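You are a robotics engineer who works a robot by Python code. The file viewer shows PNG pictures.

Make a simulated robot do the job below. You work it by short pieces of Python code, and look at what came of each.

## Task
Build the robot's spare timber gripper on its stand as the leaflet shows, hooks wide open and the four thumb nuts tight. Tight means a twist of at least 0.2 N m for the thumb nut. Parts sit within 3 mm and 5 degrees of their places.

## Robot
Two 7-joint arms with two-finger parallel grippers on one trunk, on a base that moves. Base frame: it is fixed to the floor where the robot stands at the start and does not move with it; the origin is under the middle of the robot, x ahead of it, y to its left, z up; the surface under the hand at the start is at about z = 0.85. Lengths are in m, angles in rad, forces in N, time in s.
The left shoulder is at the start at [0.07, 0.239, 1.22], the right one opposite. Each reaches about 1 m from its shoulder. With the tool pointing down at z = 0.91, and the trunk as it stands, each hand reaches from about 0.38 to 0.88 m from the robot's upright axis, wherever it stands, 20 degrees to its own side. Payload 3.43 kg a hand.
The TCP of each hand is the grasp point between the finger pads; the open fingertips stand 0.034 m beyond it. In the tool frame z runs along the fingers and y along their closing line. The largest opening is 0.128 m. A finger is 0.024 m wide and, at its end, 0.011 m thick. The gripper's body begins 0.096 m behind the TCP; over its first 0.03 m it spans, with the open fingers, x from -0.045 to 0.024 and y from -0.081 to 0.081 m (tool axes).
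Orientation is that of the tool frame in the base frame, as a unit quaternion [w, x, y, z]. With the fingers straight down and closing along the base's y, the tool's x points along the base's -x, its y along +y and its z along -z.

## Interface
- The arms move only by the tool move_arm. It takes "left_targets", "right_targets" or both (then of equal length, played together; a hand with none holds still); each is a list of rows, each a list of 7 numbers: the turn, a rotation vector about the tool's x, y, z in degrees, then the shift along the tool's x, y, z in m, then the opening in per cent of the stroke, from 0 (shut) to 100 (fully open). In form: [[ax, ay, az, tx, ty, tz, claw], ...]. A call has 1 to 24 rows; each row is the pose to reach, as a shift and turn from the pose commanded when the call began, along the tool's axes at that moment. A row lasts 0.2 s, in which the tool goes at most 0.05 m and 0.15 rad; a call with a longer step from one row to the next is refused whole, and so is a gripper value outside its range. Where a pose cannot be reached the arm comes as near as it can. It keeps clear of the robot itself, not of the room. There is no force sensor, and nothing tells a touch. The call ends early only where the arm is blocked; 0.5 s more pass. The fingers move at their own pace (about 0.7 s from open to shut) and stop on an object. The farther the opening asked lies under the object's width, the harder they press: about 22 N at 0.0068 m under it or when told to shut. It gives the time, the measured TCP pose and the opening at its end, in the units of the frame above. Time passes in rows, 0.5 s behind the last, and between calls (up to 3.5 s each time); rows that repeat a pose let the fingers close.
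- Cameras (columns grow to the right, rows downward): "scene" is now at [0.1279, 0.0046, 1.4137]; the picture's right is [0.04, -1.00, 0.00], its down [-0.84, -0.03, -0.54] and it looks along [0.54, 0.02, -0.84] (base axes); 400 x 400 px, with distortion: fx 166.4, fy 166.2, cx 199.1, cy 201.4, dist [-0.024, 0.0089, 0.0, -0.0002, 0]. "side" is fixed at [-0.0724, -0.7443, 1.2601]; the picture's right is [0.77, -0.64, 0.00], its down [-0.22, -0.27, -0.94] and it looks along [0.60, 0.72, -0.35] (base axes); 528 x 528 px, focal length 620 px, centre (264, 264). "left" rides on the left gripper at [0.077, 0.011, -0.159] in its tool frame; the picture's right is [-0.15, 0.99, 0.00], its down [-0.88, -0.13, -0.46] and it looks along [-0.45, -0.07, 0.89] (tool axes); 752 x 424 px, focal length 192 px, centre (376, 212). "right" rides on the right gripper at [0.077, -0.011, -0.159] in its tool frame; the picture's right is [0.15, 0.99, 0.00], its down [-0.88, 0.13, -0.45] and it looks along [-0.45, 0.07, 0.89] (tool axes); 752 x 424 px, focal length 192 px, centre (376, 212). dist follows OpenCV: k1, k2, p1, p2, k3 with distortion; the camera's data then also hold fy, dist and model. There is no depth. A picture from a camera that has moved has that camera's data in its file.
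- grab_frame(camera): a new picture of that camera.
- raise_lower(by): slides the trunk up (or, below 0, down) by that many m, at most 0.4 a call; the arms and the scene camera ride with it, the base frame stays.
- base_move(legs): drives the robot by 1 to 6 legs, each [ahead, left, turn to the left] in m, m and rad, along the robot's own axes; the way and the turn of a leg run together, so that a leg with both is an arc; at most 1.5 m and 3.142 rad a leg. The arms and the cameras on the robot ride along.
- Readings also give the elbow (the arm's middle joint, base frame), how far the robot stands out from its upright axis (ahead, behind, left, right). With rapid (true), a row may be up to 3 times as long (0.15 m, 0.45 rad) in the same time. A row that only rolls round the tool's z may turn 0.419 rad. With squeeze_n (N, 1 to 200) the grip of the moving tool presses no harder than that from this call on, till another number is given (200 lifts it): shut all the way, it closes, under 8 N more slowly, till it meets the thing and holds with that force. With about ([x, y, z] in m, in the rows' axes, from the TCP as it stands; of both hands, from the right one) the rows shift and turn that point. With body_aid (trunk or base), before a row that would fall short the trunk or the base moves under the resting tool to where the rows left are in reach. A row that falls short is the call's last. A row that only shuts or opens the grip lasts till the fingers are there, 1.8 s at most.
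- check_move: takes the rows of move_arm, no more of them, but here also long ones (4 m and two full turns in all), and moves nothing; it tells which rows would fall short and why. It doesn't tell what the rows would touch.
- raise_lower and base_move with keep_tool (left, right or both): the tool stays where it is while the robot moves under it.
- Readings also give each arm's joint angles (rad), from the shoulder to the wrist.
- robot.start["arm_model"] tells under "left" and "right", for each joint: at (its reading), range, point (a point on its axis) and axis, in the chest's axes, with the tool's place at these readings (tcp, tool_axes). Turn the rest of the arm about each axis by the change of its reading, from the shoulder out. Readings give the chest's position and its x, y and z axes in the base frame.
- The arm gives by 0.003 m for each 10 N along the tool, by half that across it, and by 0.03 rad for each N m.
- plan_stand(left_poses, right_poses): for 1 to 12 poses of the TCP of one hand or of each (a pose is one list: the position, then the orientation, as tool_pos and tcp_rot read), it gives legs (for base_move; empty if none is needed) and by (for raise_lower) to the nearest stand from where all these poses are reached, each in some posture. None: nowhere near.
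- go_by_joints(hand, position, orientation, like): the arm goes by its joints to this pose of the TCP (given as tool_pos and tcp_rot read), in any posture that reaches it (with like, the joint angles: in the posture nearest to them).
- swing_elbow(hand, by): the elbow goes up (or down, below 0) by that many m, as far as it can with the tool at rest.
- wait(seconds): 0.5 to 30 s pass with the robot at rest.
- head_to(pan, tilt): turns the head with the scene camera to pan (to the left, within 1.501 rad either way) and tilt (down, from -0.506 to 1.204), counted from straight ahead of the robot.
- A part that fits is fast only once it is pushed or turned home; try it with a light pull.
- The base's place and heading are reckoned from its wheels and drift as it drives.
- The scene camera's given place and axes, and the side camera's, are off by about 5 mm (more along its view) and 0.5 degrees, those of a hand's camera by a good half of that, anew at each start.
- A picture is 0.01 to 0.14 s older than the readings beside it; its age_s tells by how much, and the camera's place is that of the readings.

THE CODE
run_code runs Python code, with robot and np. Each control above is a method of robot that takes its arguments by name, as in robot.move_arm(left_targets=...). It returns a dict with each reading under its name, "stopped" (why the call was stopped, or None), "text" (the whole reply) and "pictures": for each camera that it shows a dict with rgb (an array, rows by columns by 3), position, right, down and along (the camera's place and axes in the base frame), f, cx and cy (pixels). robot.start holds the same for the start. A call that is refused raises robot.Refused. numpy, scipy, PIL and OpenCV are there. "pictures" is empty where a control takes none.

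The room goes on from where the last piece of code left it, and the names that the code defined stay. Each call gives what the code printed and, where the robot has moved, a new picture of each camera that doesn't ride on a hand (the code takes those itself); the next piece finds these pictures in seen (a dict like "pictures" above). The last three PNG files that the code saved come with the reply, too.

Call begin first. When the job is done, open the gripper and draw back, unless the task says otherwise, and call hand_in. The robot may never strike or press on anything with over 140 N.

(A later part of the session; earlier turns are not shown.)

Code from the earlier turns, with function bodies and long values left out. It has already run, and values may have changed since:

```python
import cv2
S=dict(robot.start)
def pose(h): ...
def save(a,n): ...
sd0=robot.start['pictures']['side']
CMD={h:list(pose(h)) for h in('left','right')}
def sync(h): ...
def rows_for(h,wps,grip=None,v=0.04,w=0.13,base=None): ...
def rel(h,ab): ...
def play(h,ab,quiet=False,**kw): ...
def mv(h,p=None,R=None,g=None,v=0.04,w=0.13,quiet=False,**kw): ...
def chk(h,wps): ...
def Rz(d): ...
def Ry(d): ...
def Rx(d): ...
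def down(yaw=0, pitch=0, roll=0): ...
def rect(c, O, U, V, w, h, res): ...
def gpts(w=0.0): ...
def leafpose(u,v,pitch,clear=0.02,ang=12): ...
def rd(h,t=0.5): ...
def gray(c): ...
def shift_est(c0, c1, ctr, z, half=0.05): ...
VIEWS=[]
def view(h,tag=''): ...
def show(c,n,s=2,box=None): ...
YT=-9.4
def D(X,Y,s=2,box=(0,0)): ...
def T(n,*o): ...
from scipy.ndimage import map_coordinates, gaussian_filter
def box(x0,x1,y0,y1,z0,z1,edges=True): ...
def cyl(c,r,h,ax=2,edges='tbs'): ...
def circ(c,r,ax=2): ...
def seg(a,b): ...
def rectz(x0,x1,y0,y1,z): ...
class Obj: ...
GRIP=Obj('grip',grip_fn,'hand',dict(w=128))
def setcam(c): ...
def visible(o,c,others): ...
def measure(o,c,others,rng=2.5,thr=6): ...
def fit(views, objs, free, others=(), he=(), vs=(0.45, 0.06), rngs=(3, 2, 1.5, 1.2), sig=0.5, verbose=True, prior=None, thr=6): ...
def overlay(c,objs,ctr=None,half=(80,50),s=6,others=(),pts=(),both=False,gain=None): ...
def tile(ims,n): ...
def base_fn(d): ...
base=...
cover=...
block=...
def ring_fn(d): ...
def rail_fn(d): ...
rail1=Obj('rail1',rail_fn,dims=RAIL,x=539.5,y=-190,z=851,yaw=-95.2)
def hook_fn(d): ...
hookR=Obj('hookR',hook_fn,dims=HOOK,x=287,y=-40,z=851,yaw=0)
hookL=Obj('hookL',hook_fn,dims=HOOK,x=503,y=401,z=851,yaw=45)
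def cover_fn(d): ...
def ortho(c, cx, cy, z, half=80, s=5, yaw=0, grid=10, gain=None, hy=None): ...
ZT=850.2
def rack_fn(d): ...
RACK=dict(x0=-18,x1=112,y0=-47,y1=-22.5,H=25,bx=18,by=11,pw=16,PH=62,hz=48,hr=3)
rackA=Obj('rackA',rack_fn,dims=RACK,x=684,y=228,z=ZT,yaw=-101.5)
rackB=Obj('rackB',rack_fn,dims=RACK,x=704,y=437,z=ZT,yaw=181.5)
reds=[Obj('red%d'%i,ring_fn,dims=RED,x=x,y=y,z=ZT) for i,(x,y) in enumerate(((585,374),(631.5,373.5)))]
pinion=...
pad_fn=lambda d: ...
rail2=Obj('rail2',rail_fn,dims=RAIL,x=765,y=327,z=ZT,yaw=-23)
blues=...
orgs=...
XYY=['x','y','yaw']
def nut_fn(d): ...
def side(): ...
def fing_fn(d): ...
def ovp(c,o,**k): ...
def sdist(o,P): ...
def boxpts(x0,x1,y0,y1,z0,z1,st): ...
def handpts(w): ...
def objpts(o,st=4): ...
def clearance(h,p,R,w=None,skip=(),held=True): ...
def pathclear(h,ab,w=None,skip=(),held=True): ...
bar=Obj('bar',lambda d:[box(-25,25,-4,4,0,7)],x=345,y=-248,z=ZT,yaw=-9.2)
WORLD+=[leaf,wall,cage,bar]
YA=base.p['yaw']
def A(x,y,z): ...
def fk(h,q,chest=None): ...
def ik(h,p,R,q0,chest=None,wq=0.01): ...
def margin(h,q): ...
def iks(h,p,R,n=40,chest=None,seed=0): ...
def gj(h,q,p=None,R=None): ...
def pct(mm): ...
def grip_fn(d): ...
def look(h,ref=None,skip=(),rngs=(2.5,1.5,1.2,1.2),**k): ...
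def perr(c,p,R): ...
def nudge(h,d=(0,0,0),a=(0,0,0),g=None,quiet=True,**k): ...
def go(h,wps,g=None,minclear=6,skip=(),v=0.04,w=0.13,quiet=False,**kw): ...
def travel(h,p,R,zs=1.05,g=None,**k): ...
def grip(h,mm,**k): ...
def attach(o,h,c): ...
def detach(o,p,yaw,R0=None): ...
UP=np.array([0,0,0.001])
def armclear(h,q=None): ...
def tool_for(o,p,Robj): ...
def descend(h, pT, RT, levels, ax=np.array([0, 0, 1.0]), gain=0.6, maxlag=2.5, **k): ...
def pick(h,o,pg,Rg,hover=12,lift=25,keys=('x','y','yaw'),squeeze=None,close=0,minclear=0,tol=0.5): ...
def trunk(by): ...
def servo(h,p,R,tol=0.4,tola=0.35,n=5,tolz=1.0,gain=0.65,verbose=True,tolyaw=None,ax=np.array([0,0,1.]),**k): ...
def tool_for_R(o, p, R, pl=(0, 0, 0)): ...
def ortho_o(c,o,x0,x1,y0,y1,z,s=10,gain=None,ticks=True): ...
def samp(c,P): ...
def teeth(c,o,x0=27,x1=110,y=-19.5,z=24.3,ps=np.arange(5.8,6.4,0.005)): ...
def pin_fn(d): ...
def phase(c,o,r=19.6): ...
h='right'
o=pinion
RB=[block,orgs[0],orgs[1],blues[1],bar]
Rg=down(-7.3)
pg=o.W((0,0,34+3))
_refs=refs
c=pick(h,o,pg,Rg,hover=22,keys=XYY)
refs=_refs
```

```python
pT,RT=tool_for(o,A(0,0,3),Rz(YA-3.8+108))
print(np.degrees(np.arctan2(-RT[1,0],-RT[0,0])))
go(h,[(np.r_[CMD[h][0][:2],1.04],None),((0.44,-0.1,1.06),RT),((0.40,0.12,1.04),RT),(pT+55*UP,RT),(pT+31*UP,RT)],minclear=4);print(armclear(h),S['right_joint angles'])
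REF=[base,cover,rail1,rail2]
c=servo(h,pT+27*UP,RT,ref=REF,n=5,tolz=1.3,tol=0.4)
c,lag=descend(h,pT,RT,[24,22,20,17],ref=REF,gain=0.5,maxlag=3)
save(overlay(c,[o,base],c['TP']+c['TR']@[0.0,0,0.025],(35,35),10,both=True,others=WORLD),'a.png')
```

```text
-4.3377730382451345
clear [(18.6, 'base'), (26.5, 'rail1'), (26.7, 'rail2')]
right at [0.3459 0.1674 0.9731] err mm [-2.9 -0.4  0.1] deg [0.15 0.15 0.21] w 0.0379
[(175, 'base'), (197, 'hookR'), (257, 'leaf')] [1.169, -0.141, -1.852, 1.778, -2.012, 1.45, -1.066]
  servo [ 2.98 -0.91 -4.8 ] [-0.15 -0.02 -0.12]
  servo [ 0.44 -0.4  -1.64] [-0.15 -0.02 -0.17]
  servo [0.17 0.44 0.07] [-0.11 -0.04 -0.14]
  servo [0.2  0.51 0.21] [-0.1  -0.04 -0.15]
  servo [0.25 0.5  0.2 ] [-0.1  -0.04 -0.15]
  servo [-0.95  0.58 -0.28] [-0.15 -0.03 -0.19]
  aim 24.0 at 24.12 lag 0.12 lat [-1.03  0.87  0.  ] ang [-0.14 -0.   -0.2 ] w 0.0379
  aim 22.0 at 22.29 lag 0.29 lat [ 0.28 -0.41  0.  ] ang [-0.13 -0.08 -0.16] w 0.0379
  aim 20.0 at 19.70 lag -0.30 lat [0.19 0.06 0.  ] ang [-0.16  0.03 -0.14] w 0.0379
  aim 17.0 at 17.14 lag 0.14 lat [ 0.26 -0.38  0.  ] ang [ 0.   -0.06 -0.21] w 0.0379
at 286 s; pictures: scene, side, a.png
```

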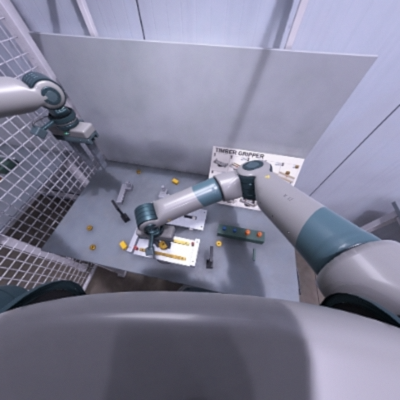

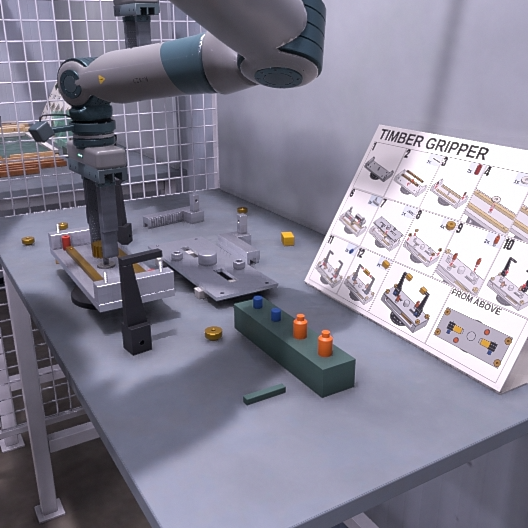

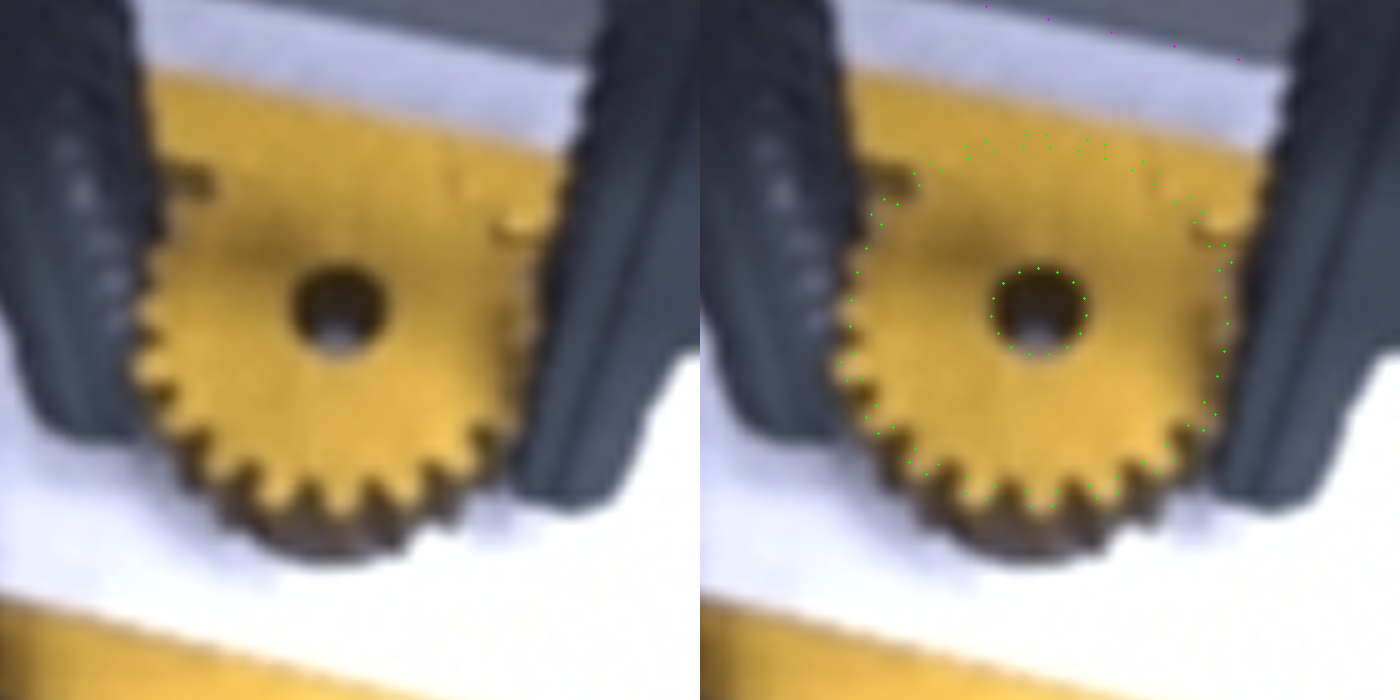

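```python
c,lag=descend(h,pT,RT,[13,9,5,2,0,-2,-4],ref=REF,gain=0.5,maxlag=2.8)
if lag>2.8 and -perr(c,pT,RT)[0][2]<2:
    nudge(h,(0,0,2.5));grip(h,54);detach(o,A(0,0,3),YA-3.8)
    nudge(h,(0,0,28),v=0.012);nudge(h,(45,0,12))
    c=look(h,ref=REF);sd=side()
    fit([c,sd],[o],{o:['x','y','z']},others=WORLD,vs=None,rngs=(1.5,1.2));print(base.L(o.local()[0]),phase(c,o))
    save(overlay(c,[o,base],A(0,0,20),(35,35),10,both=True,others=WORLD),'a.png')
    save(overlay(sd,[o],A(0,0,10),(40,30),10,both=True),'c.png')
```

```text
aim 13.0 at 13.42 lag 0.42 lat [-0.02 -0.01  0.  ] ang [-0.13 -0.08 -0.2 ] w 0.0379
  aim 9.0 at 9.60 lag 0.60 lat [-0.24 -0.09  0.  ] ang [-0.12  0.02 -0.19] w 0.0379
  aim 5.0 at 5.39 lag 0.39 lat [-0.14  0.32  0.  ] ang [-0.28 -0.15 -0.24] w 0.0379
  aim 2.0 at 1.92 lag -0.08 lat [-0.33  0.43  0.  ] ang [-0.24 -0.17 -0.2 ] w 0.0379
  aim 0.0 at 1.28 lag 1.28 lat [ 0.5 -0.1  0. ] ang [-0.04  0.1  -0.2 ] w 0.0379
  aim -2.0 at 1.20 lag 3.20 lat [ 0.5  -0.14  0.  ] ang [-0.07  0.09 -0.23] w 0.0379
  lagging
n 156 med|r| 0.29
  pinion x=348.72(0.11) y=168.07(0.12) z=906.09(0.19)
[-0.1635 -0.2814  4.0021] (np.float64(0.010158638082208644), [np.float64(1.4), np.float64(-0.9), np.float64(-0.8), np.float64(0.8)])
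at 292 s; pictures: scene, side, a.png, c.png
```

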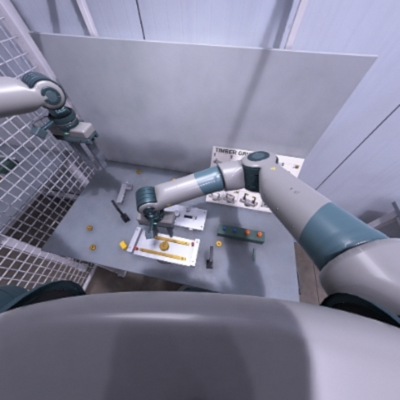

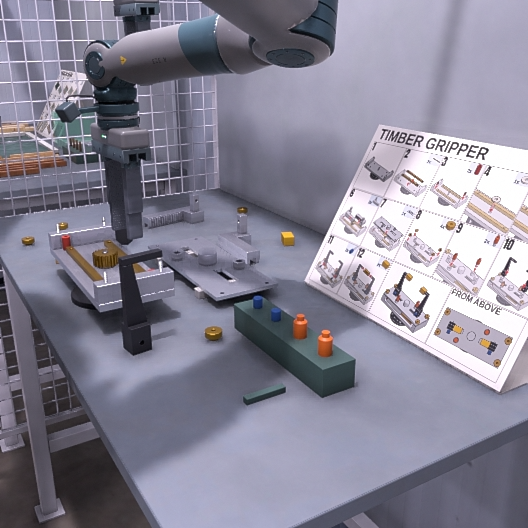

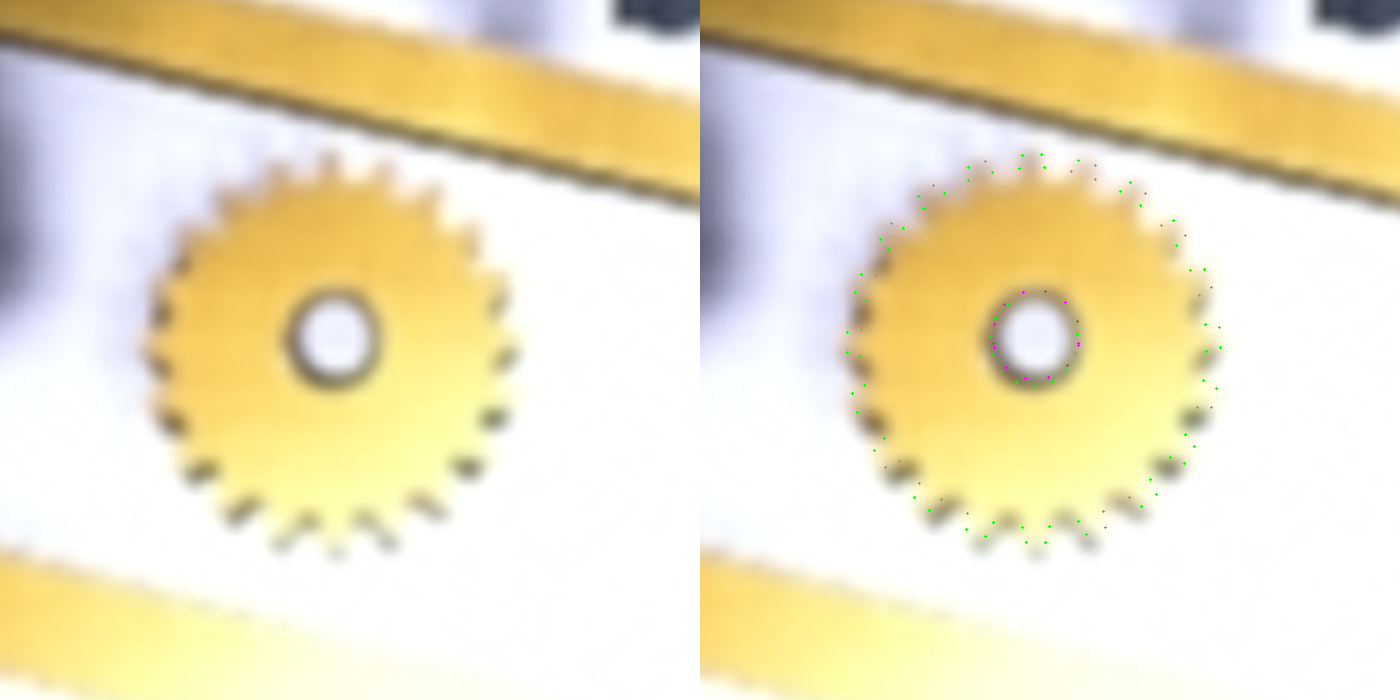

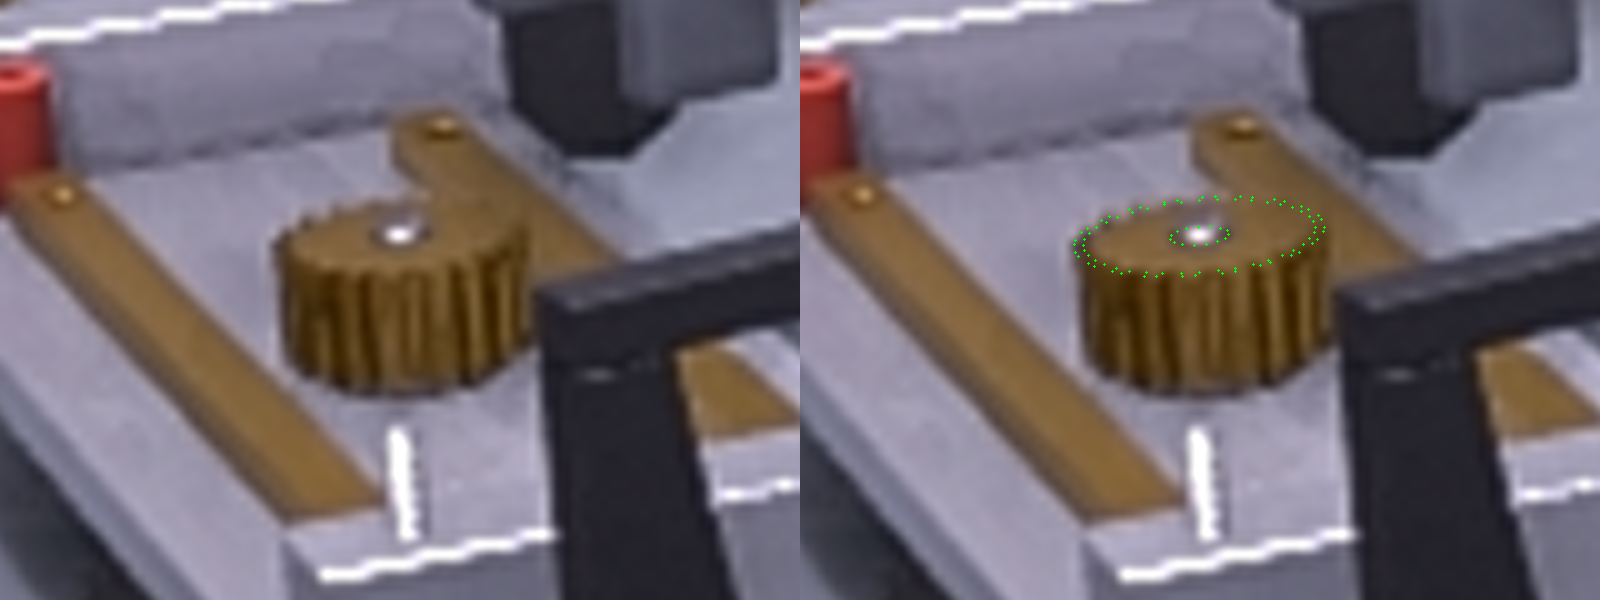

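```python
go('right',[(CMD['right'][0]+np.array([0,0,0.07]),None),((0.45,-0.1,1.1),down(-20)),((0.45,-0.28,1.2),down(YT-30))])
def rack_fn(d):
    p=d.pw/2
    P=[box(d.x0,d.x1,d.y0,d.y1,0,d.H,False),box(d.x0,d.bx,d.y1,d.by,0,d.H,False),box(-p,p,-p,p,d.H,d.PH),box(28,d.x1,d.y1,d.y1+4,0,d.H-1,False),circ((0,p,d.hz),d.hr,1),circ((0,-p,d.hz),d.hr,1)]
    for z in(0,d.H):
        P+=[seg((d.x0,d.y0,z),(d.x1,d.y0,z)),seg((d.x0,d.y0,z),(d.x0,d.by,z)),seg((d.x0,d.by,z),(d.bx,d.by,z)),seg((d.bx,d.by,z),(d.bx,d.y1,z)),seg((d.x1,d.y0,z),(d.x1,d.y1,z))]
    for x,y in((d.x0,d.y0),(d.x1,d.y0),(d.x0,d.by),(d.bx,d.by)): P.append(seg((x,y,0),(x,y,d.H)))
    return P
for r_ in(rackA,rackB): r_.fn=rack_fn;r_.ns={}
RV=VIEWS[:28]+[VIEWS[i] for i in(58,60,82,85,112,116,141,145,178)]+[sd0]
fit(RV,[rackA,rackB],{rackA:XYY+[k for k in RACK if k!='y1'],rackB:XYY},others=[cover,hookL,hookR,base],vs=None,rngs=(1.5,1.2,1.2))
print(teeth(VIEWS[145],rackA),teeth(VIEWS[116],rackB))
h='left';o=rackA
Rg=down(o.p['yaw']);pg=o.W((38,-33,34+5))
travel(h,pg+65*UP,Rg,1.06,g=pct(46));print(armclear(h),clearance(h,pg,Rg)[:4])
c=pick(h,o,pg,Rg,hover=24,keys=['x','y','z','yaw','rx','ry'],lift=20)
save(overlay(c,[o],c['TP']+c['TR']@[0.0,0,0.025],(60,80),6,both=True),'a.png')
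```

```text
clear [(39.9, 'pinion'), (48.0, 'rail2'), (49.0, 'base')]
right at [ 0.449  -0.2808  1.2005] err mm [-1.  -0.8  0.5] deg [ 0.15  0.07 -0.22] w 0.0539
n 5738 med|r| 0.21
  rackA x=682.41(0.03) y=229.10(0.03) yaw=-101.11(0.04) x0=-17.85(0.05) x1=111.74(0.05) y0=-46.96(0.04) H=24.28(0.04) bx=17.97(0.05) by=11.90(0.05) pw=15.39(0.04) PH=64.13(0.07) hz=48.39(0.18) hr=2.03(0.12)
  rackB x=704.20(0.03) y=435.51(0.03) yaw=181.31(0.04)
(np.float64(6.04), np.float64(66.3), np.float64(0.301)) (np.float64(6.05), np.float64(66.75), np.float64(0.243))
clear [(19.2, 'rackA'), (49.5, 'cover'), (70.0, 'table')]
left at [0.6402 0.2007 0.9539] err mm [-2.5  2.5 -0.3] deg [ 0.18  0.15 -0.02] w 0.0465
[(159, 'wall'), (214, 'leaf'), (216, 'cover')] [(5.0, 'table'), (7.2, 'cover'), (8.0, 'rackA'), (68.4, 'padF')]
clear [(9.3, 'rackA'), (10.7, 'cover'), (29.0, 'table')]
left at [0.6411 0.2    0.9143] err mm [-1.6  1.8  1.1] deg [ 0.18  0.15 -0.02] w 0.0465
  servo [ 1.56 -1.96 -1.24] [-0.19 -0.18  0.12]
  servo [-0.6  -0.78 -0.42] [-0.24 -0.19  0.1 ]
  servo [0.08 0.93 0.5 ] [-0.18 -0.16  0.14]
  servo [-0.05  0.82  0.45] [-0.18 -0.18  0.13]
at grasp [-0.6459 -1.1104 -0.0959] [-0.185  -0.2673  0.1284]
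at grasp [-0.2726 -0.8694  0.1247] [-0.1781 -0.2352  0.1342]
gripped 27.3 [-0.1785 -0.3364 -0.2086] [ 0.1599 -0.1837  0.0547]
expected [37.8  32.96 39.  ] w 0.0271
n 142 med|r| 0.20
  rackA x=38.28(0.17) y=33.30(0.21) z=37.76(0.67) yaw=0.07(0.17) rx=0.32(0.29) ry=-0.04(0.21)
at 306 s; pictures: scene, side, a.png
```

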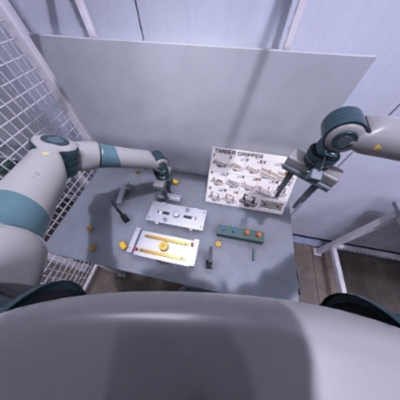

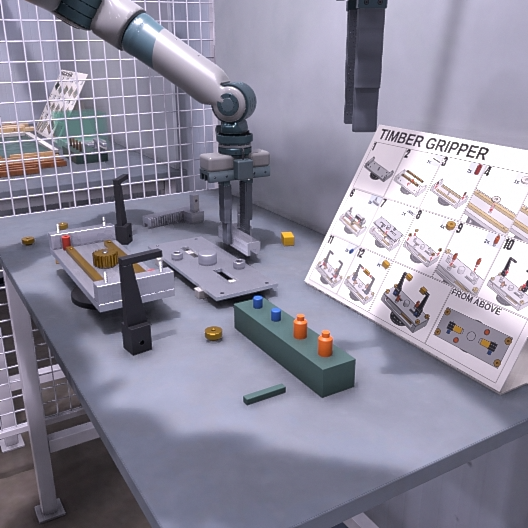

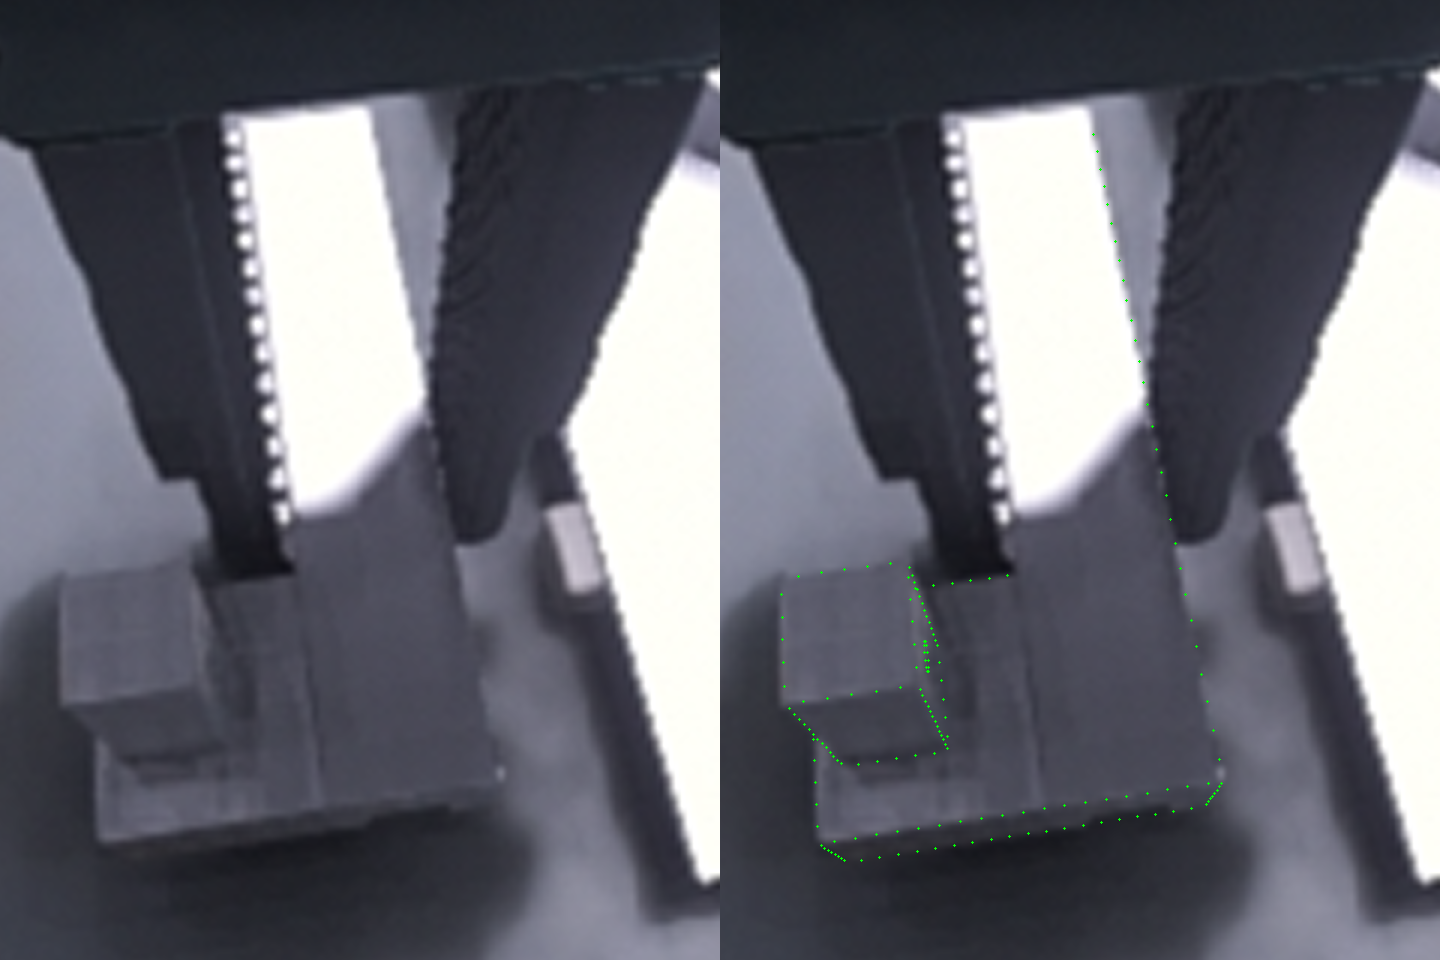

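```python
def endview(c,o,x,s=12):
    t,R=o.T(c);im=rect(c,o.W((x,-52,30),c),R[:,1],-R[:,2],0.04+1e-9,0.035+1e-9,0.001/s).copy()
    im=cv2.normalize(im,None,0,255,cv2.NORM_MINMAX)
    for y in(-47,-41,-34,-27): cv2.line(im,(int((y+52)*s),31*s),(int((y+52)*s),35*s),(255,0,0),1)
    for z in(0,8,24.3): cv2.line(im,(0,int((30-z)*s)),(20,int((30-z)*s)),(255,0,0),1)
    return im
old=Obj('old',rack_fn,dims=RACK,x=682.41,y=229.10,z=ZT,yaw=-101.11)
save(tile([endview(sd0,old,111.7),endview(VIEWS[0],rackB,111.7),endview(VIEWS[3],rackB,111.7),endview(VIEWS[24],rackB,111.7),endview(VIEWS[25],rackB,111.7),endview(VIEWS[58],old,-17.8)],3),'b.png')
o.p.update(x=37.9,y=33.0,z=39,yaw=0,rx=0,ry=0)
fit([c],[o],{o:['x','y','yaw']},others=WORLD,vs=None,rngs=(1.5,1.2,1.2))
pT,RT=tool_for(o,A(-94.7,0.2,0),Rz(YA))
go(h,[(np.r_[CMD[h][0][:2],1.0],None),((0.46,0.2,1.0),RT),(pT+58*UP,RT),(pT+32*UP,RT)],minclear=3,v=0.03);print(armclear(h),S['left_joint angles'])
REF=[base,cover,rail2,reds[0]]
c=servo(h,pT+28*UP,RT,ref=REF,n=3,tolz=1.3,tolyaw=0.25)
fit([c],[o],{o:['x','y','yaw']},others=WORLD,vs=None,rngs=(1.5,1.2,1.2))
save(overlay(c,[o,base,reds[0],rail1],c['TP']+c['TR']@[0.02,0,0.025],(60,80),6,both=True,others=WORLD),'a.png')
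sd=side();save(overlay(sd,[],A(-30,-20,30),(55,45),10),'c.png')
```

```text
n 141 med|r| 0.23
  rackA x=38.06(0.08) y=33.17(0.09) yaw=-0.04(0.12)
clear [(9.1, 'red0'), (9.2, 'pinion'), (14.8, 'base')]
left at [0.3249 0.2309 0.9746] err mm [-0.7  1.7  1.3] deg [0.1  0.07 0.11] w 0.0271
[(130, 'cage'), (172, 'base'), (235, 'hookL')] [1.311, 0.838, -2.169, 2.424, 0.824, -1.23, 0.045]
  servo [-0.19 -0.98 -5.09] [-0.08 -0.16 -0.03]
  servo [ 0.66 -0.42 -1.36] [-0.05 -0.15 -0.03]
  servo [ 0.77 -0.53 -0.24] [-0.15 -0.14 -0.04]
  servo [ 0.8  -0.58  0.02] [-0.14 -0.14 -0.04]
n 132 med|r| 0.26
  rackA x=37.93(0.08) y=33.20(0.08) yaw=0.35(0.21)
at 312 s; pictures: scene, side, b.png, a.png, c.png
```

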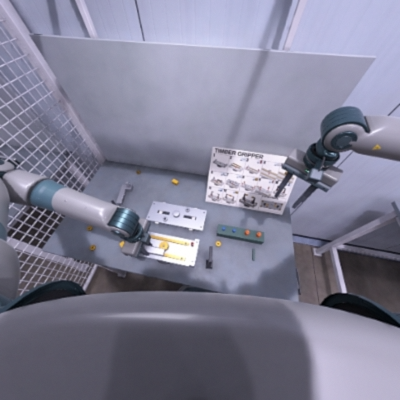

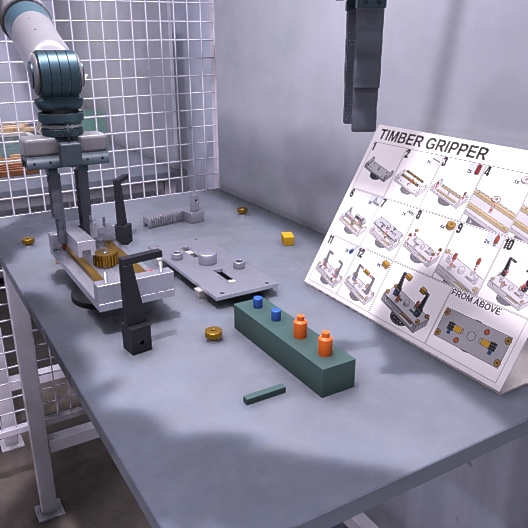

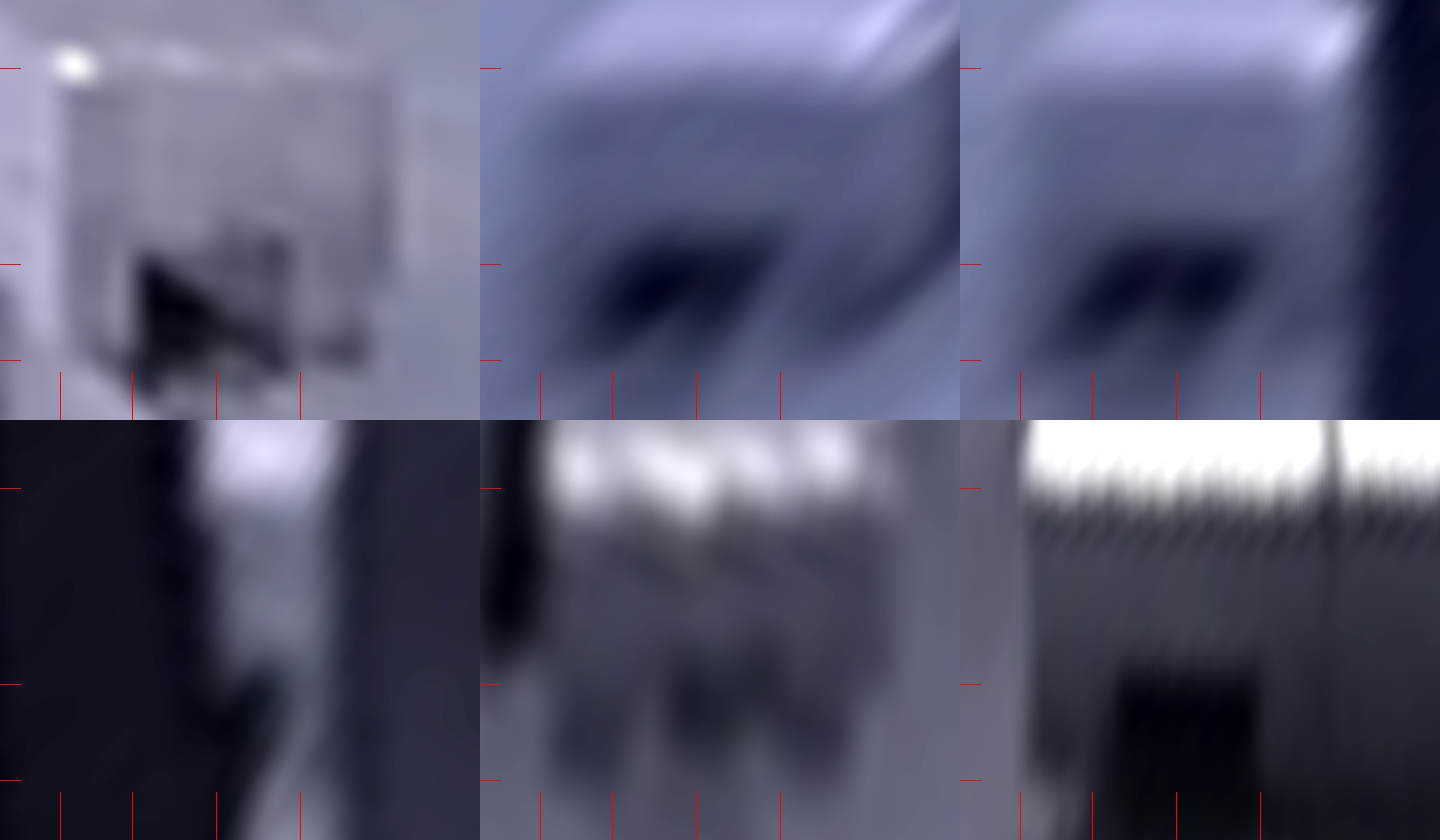

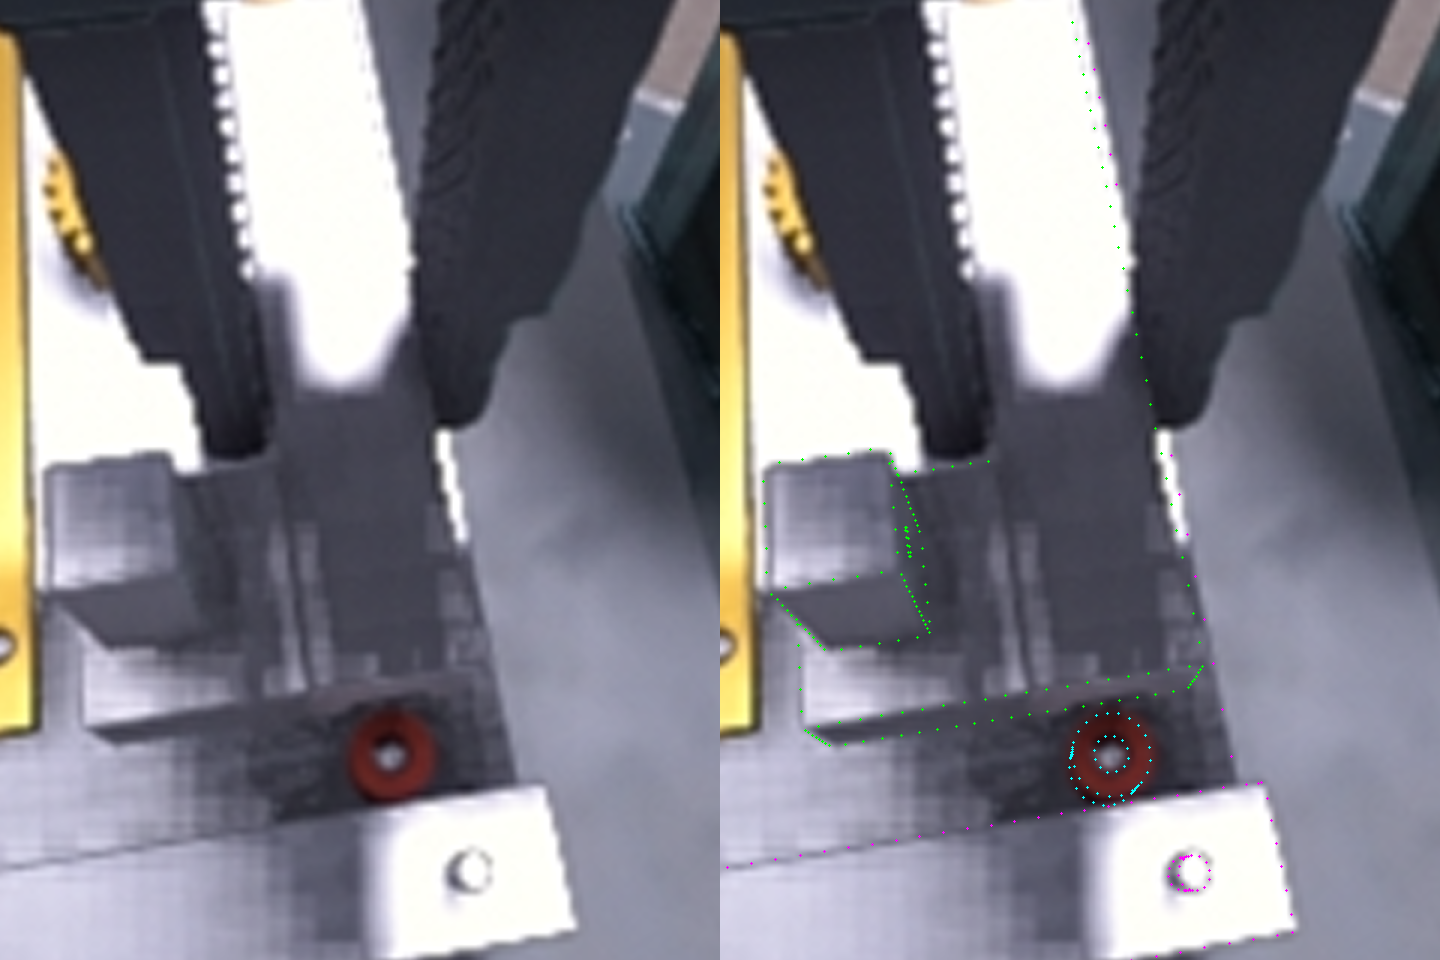

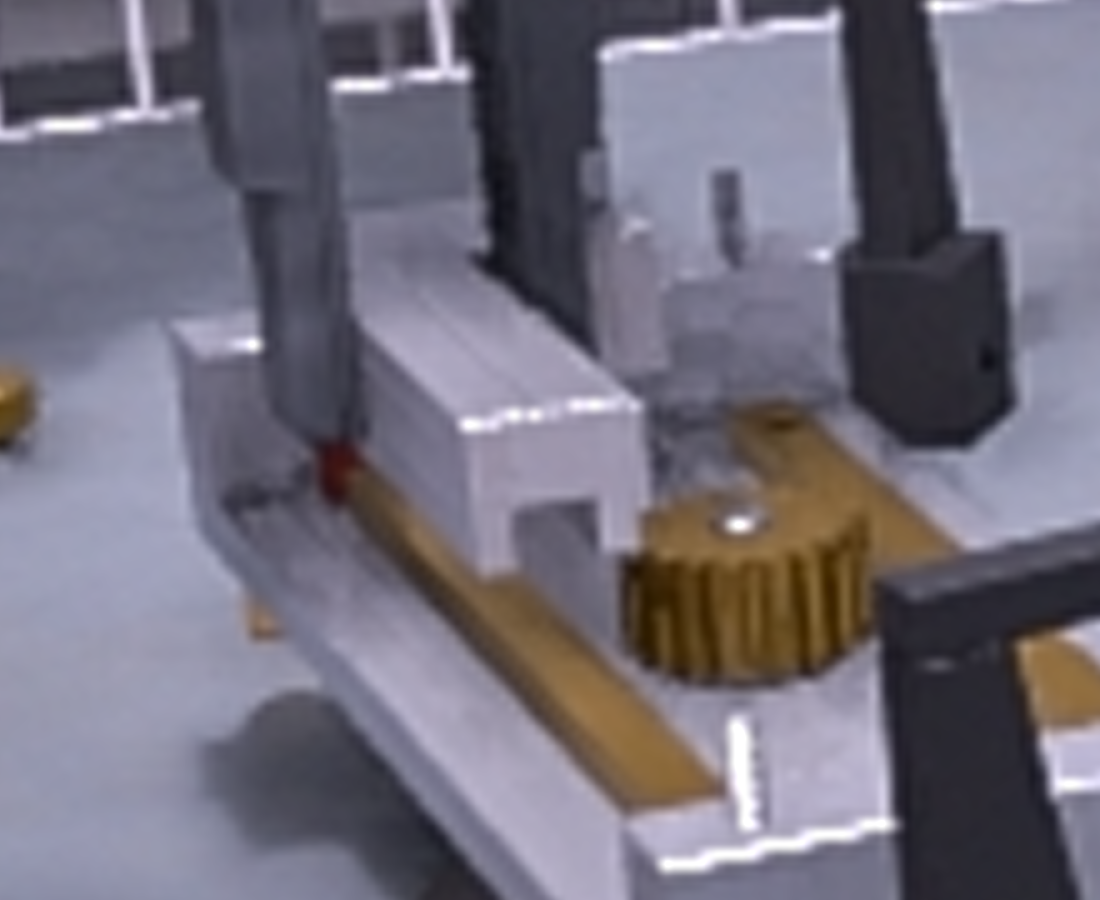

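```python
o.p.update(x=38.0,y=33.18,yaw=0.05)
pT,RT=tool_for(o,A(-94.7,0.0,0),Rz(YA))
c=servo(h,pT+26.5*UP,RT,ref=REF,n=4,tolz=1.3,tolyaw=0.25,gain=0.5,tol=0.45)
c,lag=descend(h,pT,RT,[24,22,20,17,14,11],ref=REF,gain=0.5,maxlag=2.6)
fit([c],[o],{o:['x','y','yaw','ry']},others=WORLD,vs=None,rngs=(1.5,1.2,1.2));o.p.update(x=38.0,y=33.18,yaw=0.05,ry=0)
sd=side();save(overlay(sd,[],A(-30,-20,30),(55,45),10),'c.png')
```

```text
servo [ 0.55 -0.42 -1.48] [-0.14 -0.14 -0.13]
  servo [ 0.45  0.59 -0.31] [-0.09 -0.24 -0.16]
  servo [ 0.34  0.59 -0.26] [-0.07 -0.22 -0.15]
  servo [-0.61 -0.27 -0.34] [-0.06 -0.21 -0.16]
  servo [ 0.04 -0.97  0.04] [-0.06 -0.18 -0.14]
  aim 24.0 at 24.11 lag 0.11 lat [-0.95 -0.41  0.  ] ang [-0.05 -0.23 -0.14] w 0.0271
  aim 22.0 at 21.33 lag -0.67 lat [ 0.28 -0.01  0.  ] ang [-0.02 -0.22 -0.17] w 0.0271
  aim 20.0 at 19.91 lag -0.09 lat [ 0.36 -0.11  0.  ] ang [-0.01 -0.19 -0.19] w 0.0271
  aim 17.0 at 16.36 lag -0.64 lat [ 0.33 -0.02  0.  ] ang [-0.04 -0.16 -0.13] w 0.0271
  aim 14.0 at 14.41 lag 0.41 lat [0.28 0.82 0.  ] ang [-0.04 -0.22 -0.15] w 0.0271
  aim 11.0 at 11.14 lag 0.14 lat [-0.78 -0.35  0.  ] ang [-0.01 -0.2  -0.07] w 0.0271
n 131 med|r| 0.28
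  rackA x=37.79(0.14) y=33.21(0.08) yaw=0.01(0.21) ry=-0.22(0.19)
at 317 s; pictures: scene, side, c.png
```

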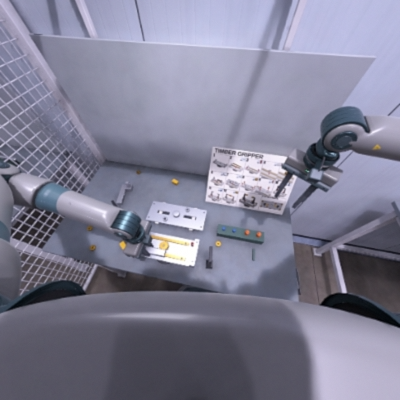

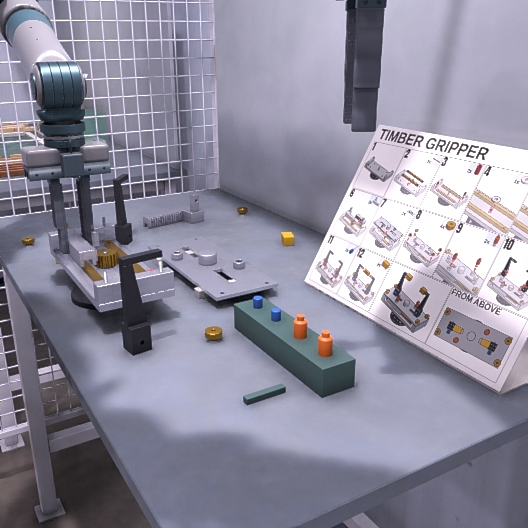

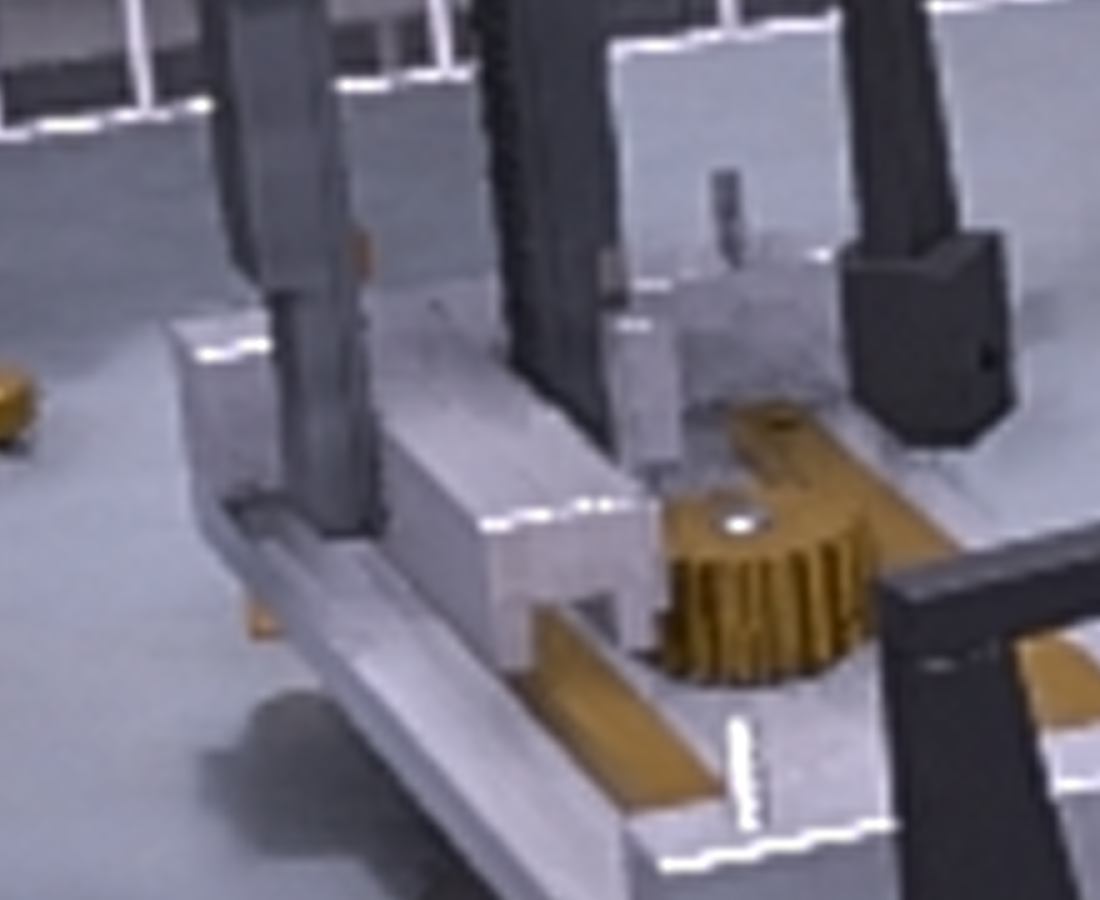

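```python
c,lag=descend(h,pT,RT,[9.5,7.5,5.5,3,1,-1,-3,-4.5],ref=REF,gain=0.5,maxlag=2.8)
zz=-perr(c,pT,RT)[0][2]
if zz<1.5:
    nudge(h,(0,0,2.5));grip(h,40);detach(o,A(-94.7,0,0),YA)
    nudge(h,(0,0,25),v=0.012);nudge(h,(0,0,25))
    go(h,[(A(60,-10,34+42),down(YA))])
    c=look(h,ref=REF);sd=side()
    fit([c,sd],[o],{o:['x','y','z','yaw']},others=WORLD,vs=None,rngs=(2,1.5,1.2));print(base.L(o.local()[0]),phase(c,pinion))
    save(ortho_o(c,base,-125,40,-60,45,23.5,9),'a.png')
sd=side();save(overlay(sd,[],A(-30,-20,30),(55,45),10),'c.png')
```

```text
aim 9.5 at 10.03 lag 0.53 lat [ 0.12 -0.22  0.  ] ang [-0.06 -0.26 -0.13] w 0.0271
  aim 7.5 at 8.18 lag 0.68 lat [-0.15 -0.08  0.  ] ang [-0.14 -0.23 -0.16] w 0.0271
  aim 5.5 at 5.88 lag 0.38 lat [ 0.09 -0.18  0.  ] ang [-0.09 -0.25 -0.17] w 0.0271
  aim 3.0 at 2.98 lag -0.02 lat [ 0.05 -0.18  0.  ] ang [-0.08 -0.2  -0.13] w 0.0271
  aim 1.0 at 0.68 lag -0.32 lat [0.68 0.76 0.  ] ang [-0.06 -0.15 -0.15] w 0.0271
  aim -1.0 at 0.21 lag 1.21 lat [-0.11  0.07  0.  ] ang [-0.18 -0.04 -0.17] w 0.0271
  aim -3.0 at -0.06 lag 2.94 lat [-0.   -0.01  0.  ] ang [-0.14  0.11 -0.19] w 0.0271
  lagging
clear [(21.0, 'rackA'), (21.6, 'base'), (21.9, 'pinion')]
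left at [0.3291 0.1114 0.9794] err mm [-0.4  1.2  1.3] deg [0.19 0.31 0.1 ] w 0.0402
n 262 med|r| 0.21
  rackA x=364.03(0.07) y=261.48(0.08) z=902.85(0.15) yaw=-98.83(0.10)
[-94.8132  -0.0772   0.759 ] (np.float64(-0.408423538685543), [np.float64(0.6), np.float64(-0.8), np.float64(-0.8), np.float64(0.7)])
at 325 s; pictures: scene, side, a.png, c.png
```

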